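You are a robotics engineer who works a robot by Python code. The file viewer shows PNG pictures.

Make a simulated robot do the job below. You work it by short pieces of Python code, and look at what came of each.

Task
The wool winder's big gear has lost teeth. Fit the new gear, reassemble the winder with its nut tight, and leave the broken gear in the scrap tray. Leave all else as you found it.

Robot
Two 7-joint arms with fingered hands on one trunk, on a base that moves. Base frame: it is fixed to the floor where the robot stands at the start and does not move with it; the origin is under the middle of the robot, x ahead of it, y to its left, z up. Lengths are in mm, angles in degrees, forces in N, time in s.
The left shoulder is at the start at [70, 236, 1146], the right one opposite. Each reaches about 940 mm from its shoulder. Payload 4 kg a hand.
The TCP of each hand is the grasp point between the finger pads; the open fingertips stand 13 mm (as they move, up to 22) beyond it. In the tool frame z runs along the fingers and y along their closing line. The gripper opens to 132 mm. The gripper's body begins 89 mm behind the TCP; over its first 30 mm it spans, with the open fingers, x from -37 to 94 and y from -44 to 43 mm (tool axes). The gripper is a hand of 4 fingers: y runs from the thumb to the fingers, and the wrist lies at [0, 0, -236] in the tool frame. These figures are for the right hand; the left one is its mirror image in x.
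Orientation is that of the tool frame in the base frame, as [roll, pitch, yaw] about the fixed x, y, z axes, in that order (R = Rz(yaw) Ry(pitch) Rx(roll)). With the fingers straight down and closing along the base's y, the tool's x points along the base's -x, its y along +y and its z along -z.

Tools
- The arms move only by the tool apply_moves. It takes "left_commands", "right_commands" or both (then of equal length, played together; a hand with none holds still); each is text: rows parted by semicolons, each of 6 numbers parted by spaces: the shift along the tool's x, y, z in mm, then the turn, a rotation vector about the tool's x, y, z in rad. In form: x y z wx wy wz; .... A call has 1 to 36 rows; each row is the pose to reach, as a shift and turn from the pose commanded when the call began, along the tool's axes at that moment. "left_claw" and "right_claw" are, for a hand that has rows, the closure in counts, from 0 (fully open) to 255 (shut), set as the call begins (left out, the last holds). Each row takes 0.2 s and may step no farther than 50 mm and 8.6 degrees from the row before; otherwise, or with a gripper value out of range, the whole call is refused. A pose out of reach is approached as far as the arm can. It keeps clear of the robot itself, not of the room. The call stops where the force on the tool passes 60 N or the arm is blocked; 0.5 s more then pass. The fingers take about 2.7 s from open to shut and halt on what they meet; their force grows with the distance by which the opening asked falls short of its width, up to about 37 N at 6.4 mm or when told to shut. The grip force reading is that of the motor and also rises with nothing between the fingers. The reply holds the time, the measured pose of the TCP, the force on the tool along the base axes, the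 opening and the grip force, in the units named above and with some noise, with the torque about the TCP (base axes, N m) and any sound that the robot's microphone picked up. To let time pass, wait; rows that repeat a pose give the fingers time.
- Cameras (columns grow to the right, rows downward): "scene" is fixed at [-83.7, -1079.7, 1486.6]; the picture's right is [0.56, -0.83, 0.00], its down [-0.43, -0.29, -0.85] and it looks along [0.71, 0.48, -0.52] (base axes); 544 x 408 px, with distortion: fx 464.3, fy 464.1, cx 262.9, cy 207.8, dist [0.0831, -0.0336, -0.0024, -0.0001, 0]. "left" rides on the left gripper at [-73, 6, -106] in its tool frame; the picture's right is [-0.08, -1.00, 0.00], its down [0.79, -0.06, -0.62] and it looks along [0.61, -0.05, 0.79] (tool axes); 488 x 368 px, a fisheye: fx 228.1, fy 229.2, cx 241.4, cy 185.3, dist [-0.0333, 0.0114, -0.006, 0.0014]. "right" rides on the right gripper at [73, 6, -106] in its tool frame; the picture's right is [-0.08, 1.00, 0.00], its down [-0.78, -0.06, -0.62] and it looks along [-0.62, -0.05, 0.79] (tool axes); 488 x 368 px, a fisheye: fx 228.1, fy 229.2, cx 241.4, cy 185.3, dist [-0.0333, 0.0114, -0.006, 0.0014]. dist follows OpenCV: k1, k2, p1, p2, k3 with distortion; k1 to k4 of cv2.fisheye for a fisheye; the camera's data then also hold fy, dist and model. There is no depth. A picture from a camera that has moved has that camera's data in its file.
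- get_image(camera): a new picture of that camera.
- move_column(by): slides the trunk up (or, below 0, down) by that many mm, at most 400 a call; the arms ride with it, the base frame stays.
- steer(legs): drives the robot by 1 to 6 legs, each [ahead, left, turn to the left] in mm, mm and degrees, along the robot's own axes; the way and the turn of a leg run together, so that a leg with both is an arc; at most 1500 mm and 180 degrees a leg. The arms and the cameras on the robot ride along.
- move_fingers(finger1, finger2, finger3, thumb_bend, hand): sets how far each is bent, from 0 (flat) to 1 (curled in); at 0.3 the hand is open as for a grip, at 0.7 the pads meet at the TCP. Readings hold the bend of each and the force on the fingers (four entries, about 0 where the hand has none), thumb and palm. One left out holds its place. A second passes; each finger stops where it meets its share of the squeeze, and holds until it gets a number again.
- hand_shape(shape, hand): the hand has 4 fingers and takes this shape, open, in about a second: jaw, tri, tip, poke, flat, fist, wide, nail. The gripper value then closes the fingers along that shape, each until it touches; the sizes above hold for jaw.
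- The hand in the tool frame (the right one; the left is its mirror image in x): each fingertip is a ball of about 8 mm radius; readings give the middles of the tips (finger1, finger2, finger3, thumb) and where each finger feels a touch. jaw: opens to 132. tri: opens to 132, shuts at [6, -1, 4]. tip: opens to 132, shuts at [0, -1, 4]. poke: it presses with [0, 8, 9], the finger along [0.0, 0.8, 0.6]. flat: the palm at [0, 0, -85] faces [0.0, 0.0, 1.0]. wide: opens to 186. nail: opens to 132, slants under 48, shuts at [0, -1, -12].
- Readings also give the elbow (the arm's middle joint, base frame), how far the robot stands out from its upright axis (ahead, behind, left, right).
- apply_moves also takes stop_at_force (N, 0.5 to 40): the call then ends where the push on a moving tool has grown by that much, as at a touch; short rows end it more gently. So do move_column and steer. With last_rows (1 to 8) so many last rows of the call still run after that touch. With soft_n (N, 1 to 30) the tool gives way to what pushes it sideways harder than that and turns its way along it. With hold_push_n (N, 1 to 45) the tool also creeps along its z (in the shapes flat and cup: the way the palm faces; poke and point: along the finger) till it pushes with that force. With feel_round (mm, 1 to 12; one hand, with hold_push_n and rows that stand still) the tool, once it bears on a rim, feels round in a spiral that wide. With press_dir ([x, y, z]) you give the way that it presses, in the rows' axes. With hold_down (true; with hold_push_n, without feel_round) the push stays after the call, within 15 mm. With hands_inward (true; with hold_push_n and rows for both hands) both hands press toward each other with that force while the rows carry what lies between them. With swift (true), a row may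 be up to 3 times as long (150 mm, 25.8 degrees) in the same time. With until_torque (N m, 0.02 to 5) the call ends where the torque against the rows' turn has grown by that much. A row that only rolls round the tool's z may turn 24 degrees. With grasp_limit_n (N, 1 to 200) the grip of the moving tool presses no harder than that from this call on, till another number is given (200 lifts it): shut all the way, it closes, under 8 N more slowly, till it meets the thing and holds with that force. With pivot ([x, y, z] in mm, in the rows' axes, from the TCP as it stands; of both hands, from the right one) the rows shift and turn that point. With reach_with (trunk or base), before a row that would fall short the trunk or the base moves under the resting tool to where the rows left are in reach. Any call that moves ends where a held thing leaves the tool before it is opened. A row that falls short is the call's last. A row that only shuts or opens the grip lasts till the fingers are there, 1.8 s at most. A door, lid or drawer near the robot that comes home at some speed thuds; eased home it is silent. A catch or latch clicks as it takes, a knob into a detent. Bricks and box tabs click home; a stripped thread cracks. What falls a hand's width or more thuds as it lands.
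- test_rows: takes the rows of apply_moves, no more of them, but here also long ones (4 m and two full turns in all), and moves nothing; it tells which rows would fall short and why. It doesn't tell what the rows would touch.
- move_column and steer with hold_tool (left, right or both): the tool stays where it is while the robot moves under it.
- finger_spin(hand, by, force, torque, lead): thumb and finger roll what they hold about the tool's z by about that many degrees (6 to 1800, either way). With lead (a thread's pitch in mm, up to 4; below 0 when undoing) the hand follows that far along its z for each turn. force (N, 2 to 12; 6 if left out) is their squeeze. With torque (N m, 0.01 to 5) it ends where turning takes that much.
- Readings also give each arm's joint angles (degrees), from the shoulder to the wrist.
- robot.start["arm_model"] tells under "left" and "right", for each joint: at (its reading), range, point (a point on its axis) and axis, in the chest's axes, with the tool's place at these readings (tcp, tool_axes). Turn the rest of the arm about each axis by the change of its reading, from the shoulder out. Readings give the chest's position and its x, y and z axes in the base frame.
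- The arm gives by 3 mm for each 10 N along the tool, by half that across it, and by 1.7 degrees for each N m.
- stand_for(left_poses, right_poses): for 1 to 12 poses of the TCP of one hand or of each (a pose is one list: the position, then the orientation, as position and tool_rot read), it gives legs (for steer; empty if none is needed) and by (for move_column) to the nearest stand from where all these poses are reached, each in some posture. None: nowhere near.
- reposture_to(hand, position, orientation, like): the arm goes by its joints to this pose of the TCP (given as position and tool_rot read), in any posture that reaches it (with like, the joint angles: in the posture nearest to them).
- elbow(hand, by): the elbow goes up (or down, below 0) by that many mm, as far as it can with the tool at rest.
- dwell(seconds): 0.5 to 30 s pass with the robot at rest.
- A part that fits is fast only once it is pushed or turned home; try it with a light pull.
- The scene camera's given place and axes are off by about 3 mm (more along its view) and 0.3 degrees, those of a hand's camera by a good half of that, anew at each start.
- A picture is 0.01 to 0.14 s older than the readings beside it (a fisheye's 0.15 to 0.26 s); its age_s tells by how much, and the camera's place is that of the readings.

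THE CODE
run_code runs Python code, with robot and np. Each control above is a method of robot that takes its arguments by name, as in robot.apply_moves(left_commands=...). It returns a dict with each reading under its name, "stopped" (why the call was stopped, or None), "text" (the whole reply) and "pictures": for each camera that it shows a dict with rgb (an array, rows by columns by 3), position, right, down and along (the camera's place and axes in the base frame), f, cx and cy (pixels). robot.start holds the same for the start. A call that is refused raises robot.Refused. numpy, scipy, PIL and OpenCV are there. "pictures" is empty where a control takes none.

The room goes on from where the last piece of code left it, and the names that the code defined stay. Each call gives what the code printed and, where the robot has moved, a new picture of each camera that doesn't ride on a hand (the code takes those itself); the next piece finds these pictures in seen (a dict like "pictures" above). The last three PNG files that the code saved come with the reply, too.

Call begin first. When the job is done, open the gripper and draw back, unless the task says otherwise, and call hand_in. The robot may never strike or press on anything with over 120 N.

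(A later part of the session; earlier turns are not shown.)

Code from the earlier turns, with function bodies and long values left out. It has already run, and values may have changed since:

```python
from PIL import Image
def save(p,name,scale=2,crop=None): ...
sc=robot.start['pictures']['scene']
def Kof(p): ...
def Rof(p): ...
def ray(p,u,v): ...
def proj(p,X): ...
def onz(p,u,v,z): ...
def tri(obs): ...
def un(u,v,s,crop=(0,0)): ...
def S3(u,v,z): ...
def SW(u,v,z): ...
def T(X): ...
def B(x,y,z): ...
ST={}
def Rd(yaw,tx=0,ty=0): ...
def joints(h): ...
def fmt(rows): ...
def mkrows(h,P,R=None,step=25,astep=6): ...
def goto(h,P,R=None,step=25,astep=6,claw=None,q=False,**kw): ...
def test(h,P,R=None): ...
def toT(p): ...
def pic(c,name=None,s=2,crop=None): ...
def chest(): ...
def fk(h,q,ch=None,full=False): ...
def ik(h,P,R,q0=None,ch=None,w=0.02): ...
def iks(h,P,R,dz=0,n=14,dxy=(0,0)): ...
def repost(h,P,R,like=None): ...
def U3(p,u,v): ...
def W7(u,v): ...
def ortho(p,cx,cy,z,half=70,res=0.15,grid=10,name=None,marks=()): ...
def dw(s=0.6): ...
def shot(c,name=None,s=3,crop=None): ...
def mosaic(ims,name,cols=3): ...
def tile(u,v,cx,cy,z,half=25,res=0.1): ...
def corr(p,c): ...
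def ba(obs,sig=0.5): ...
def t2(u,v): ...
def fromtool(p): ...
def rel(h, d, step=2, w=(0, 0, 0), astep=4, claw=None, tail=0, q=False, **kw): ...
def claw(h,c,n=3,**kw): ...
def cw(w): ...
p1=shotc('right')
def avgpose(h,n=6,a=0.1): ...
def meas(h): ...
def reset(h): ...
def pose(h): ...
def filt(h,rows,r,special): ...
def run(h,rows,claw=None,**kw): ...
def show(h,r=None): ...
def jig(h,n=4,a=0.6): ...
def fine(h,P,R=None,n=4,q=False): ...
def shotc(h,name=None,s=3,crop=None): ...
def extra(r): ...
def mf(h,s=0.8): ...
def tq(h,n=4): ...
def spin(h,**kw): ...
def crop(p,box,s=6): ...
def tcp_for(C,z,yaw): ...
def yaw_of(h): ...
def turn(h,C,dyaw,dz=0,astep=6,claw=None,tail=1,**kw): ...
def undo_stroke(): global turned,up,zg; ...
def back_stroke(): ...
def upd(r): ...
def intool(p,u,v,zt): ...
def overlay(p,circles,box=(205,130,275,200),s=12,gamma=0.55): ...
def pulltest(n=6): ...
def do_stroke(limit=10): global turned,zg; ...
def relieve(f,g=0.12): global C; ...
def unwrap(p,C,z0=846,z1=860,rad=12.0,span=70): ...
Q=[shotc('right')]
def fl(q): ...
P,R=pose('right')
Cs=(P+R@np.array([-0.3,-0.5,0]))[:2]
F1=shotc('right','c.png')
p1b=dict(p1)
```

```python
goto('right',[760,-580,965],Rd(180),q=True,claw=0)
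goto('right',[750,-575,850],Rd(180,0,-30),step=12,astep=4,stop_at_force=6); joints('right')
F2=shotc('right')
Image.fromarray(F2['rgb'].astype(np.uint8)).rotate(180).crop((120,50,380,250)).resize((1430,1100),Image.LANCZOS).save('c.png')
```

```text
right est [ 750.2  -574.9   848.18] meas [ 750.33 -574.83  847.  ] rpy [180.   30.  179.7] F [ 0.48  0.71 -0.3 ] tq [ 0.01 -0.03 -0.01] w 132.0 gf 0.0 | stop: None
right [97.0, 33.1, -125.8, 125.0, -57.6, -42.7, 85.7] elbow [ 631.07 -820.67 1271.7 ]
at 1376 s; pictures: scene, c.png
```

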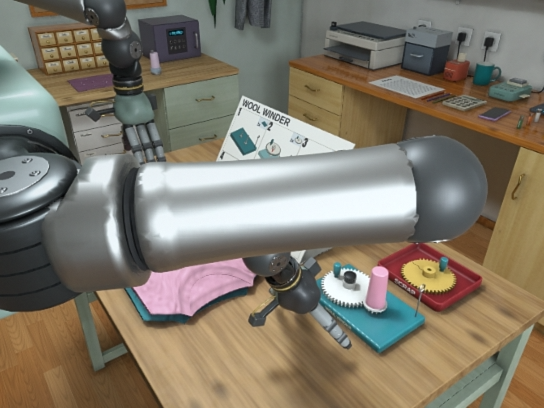

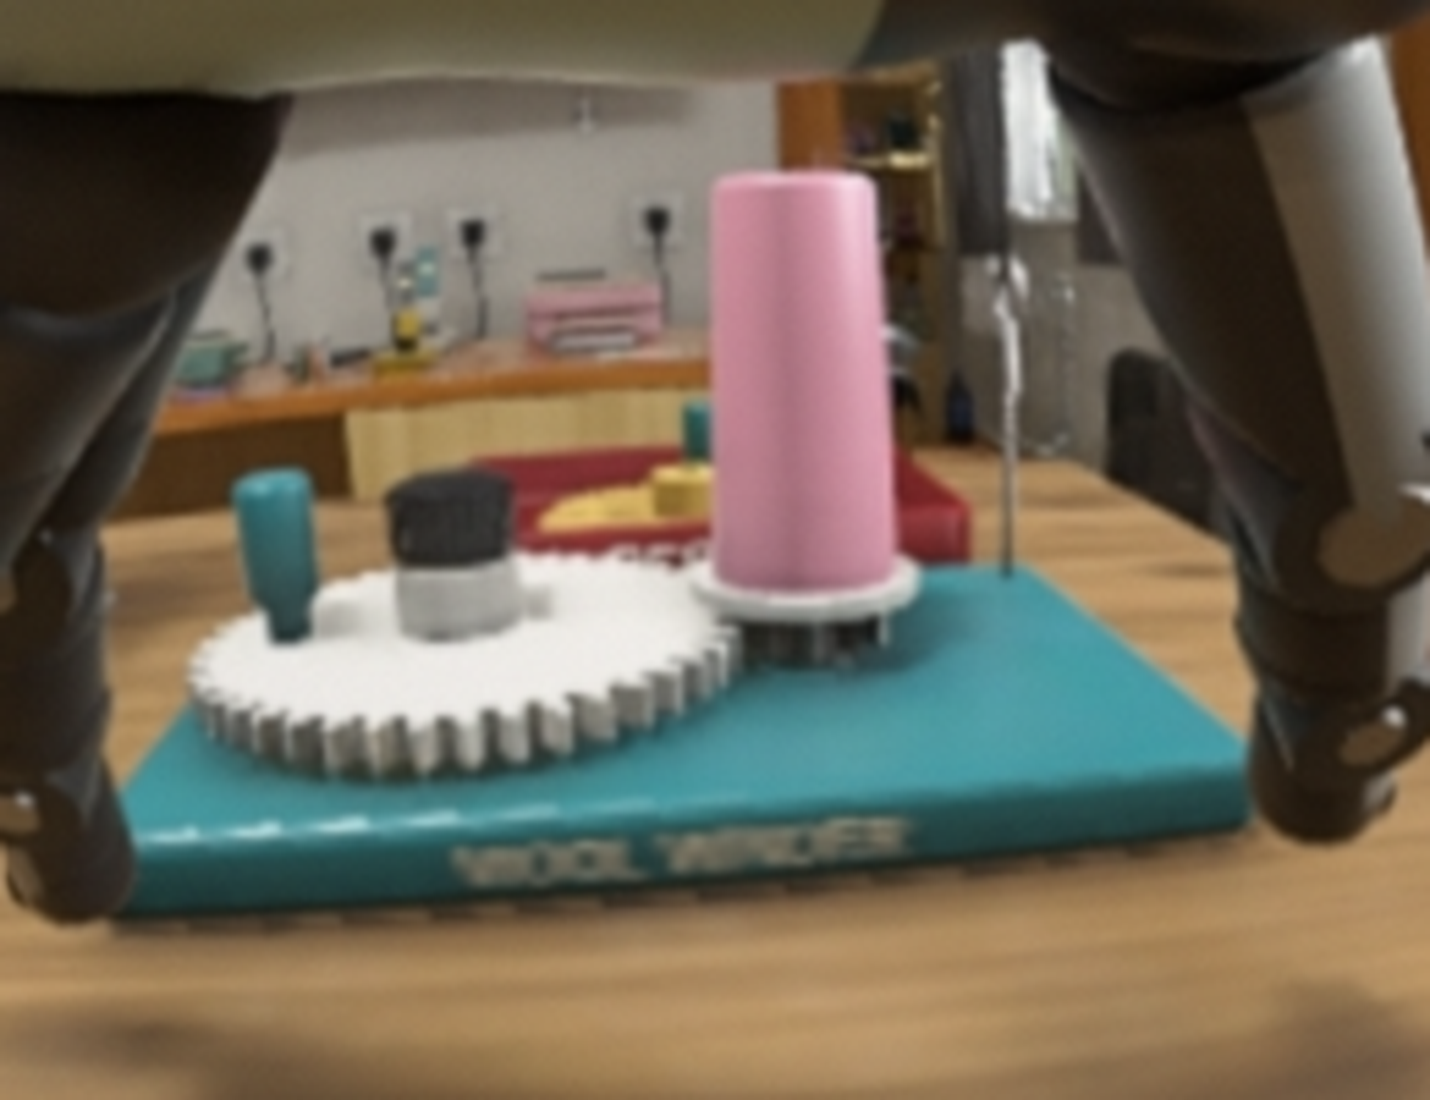

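```python
goto('right',[720,-560,1000],Rd(180),step=15,astep=4)
r=upd(robot.steer(legs=[[-330,120,0]])); extra(r); reset('right'); reset('left'); show('right'); show('left')
dw(1); s=pic('scene')
mosaic([crop(q,(30,80,530,400),2) for q in (sc,s)],'s.png',1)
```

```text
right est [ 719.36 -560.25 1000.7 ] meas [ 719.08 -560.36 1001.  ] rpy [179.8   0.  180. ] F [-0.02  0.63 -0.4 ] tq [ 0.   -0.01 -0.03] w 132.0 gf 0.1 | stop: None
right est [ 398.06 -443.59 1002.6 ] meas [ 398.06 -443.59 1002.6 ] rpy [179.9   0.2 180. ] F [ 0.1  -1.14  0.  ] tq [ 0.01 -0.01  0.  ] w 132.0 gf 0.0 | stop: None
left est [ 300.41   16.88 1027.3 ] meas [ 300.41   16.88 1027.3 ] rpy [179.9   0.1  -1.3] F [-0.94  0.5   0.2 ] tq [ 0.   -0.01 -0.04] w 132.0 gf 0.1 | stop: None
at 1382 s; pictures: scene, s.png
```

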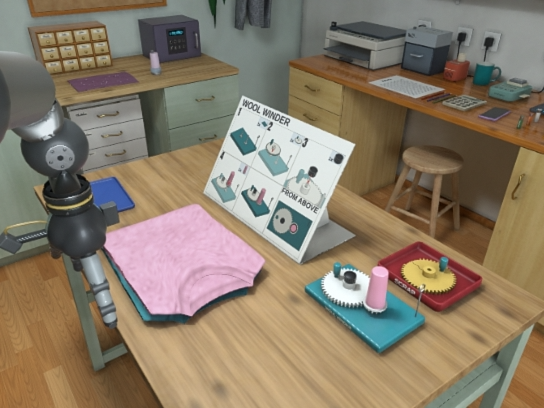

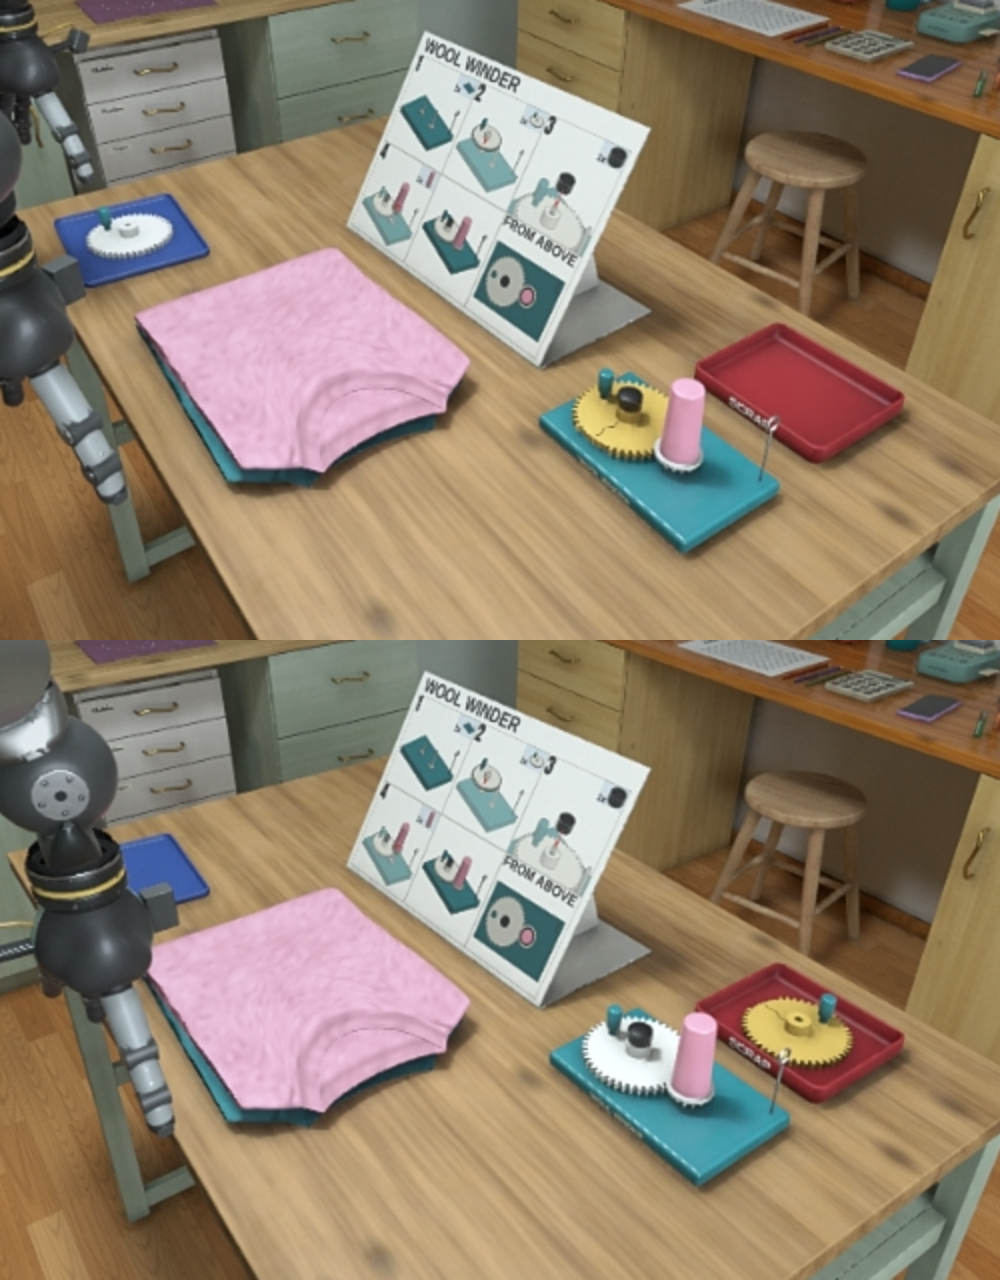

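Request:
hand_in()

```text
Handed in.
```

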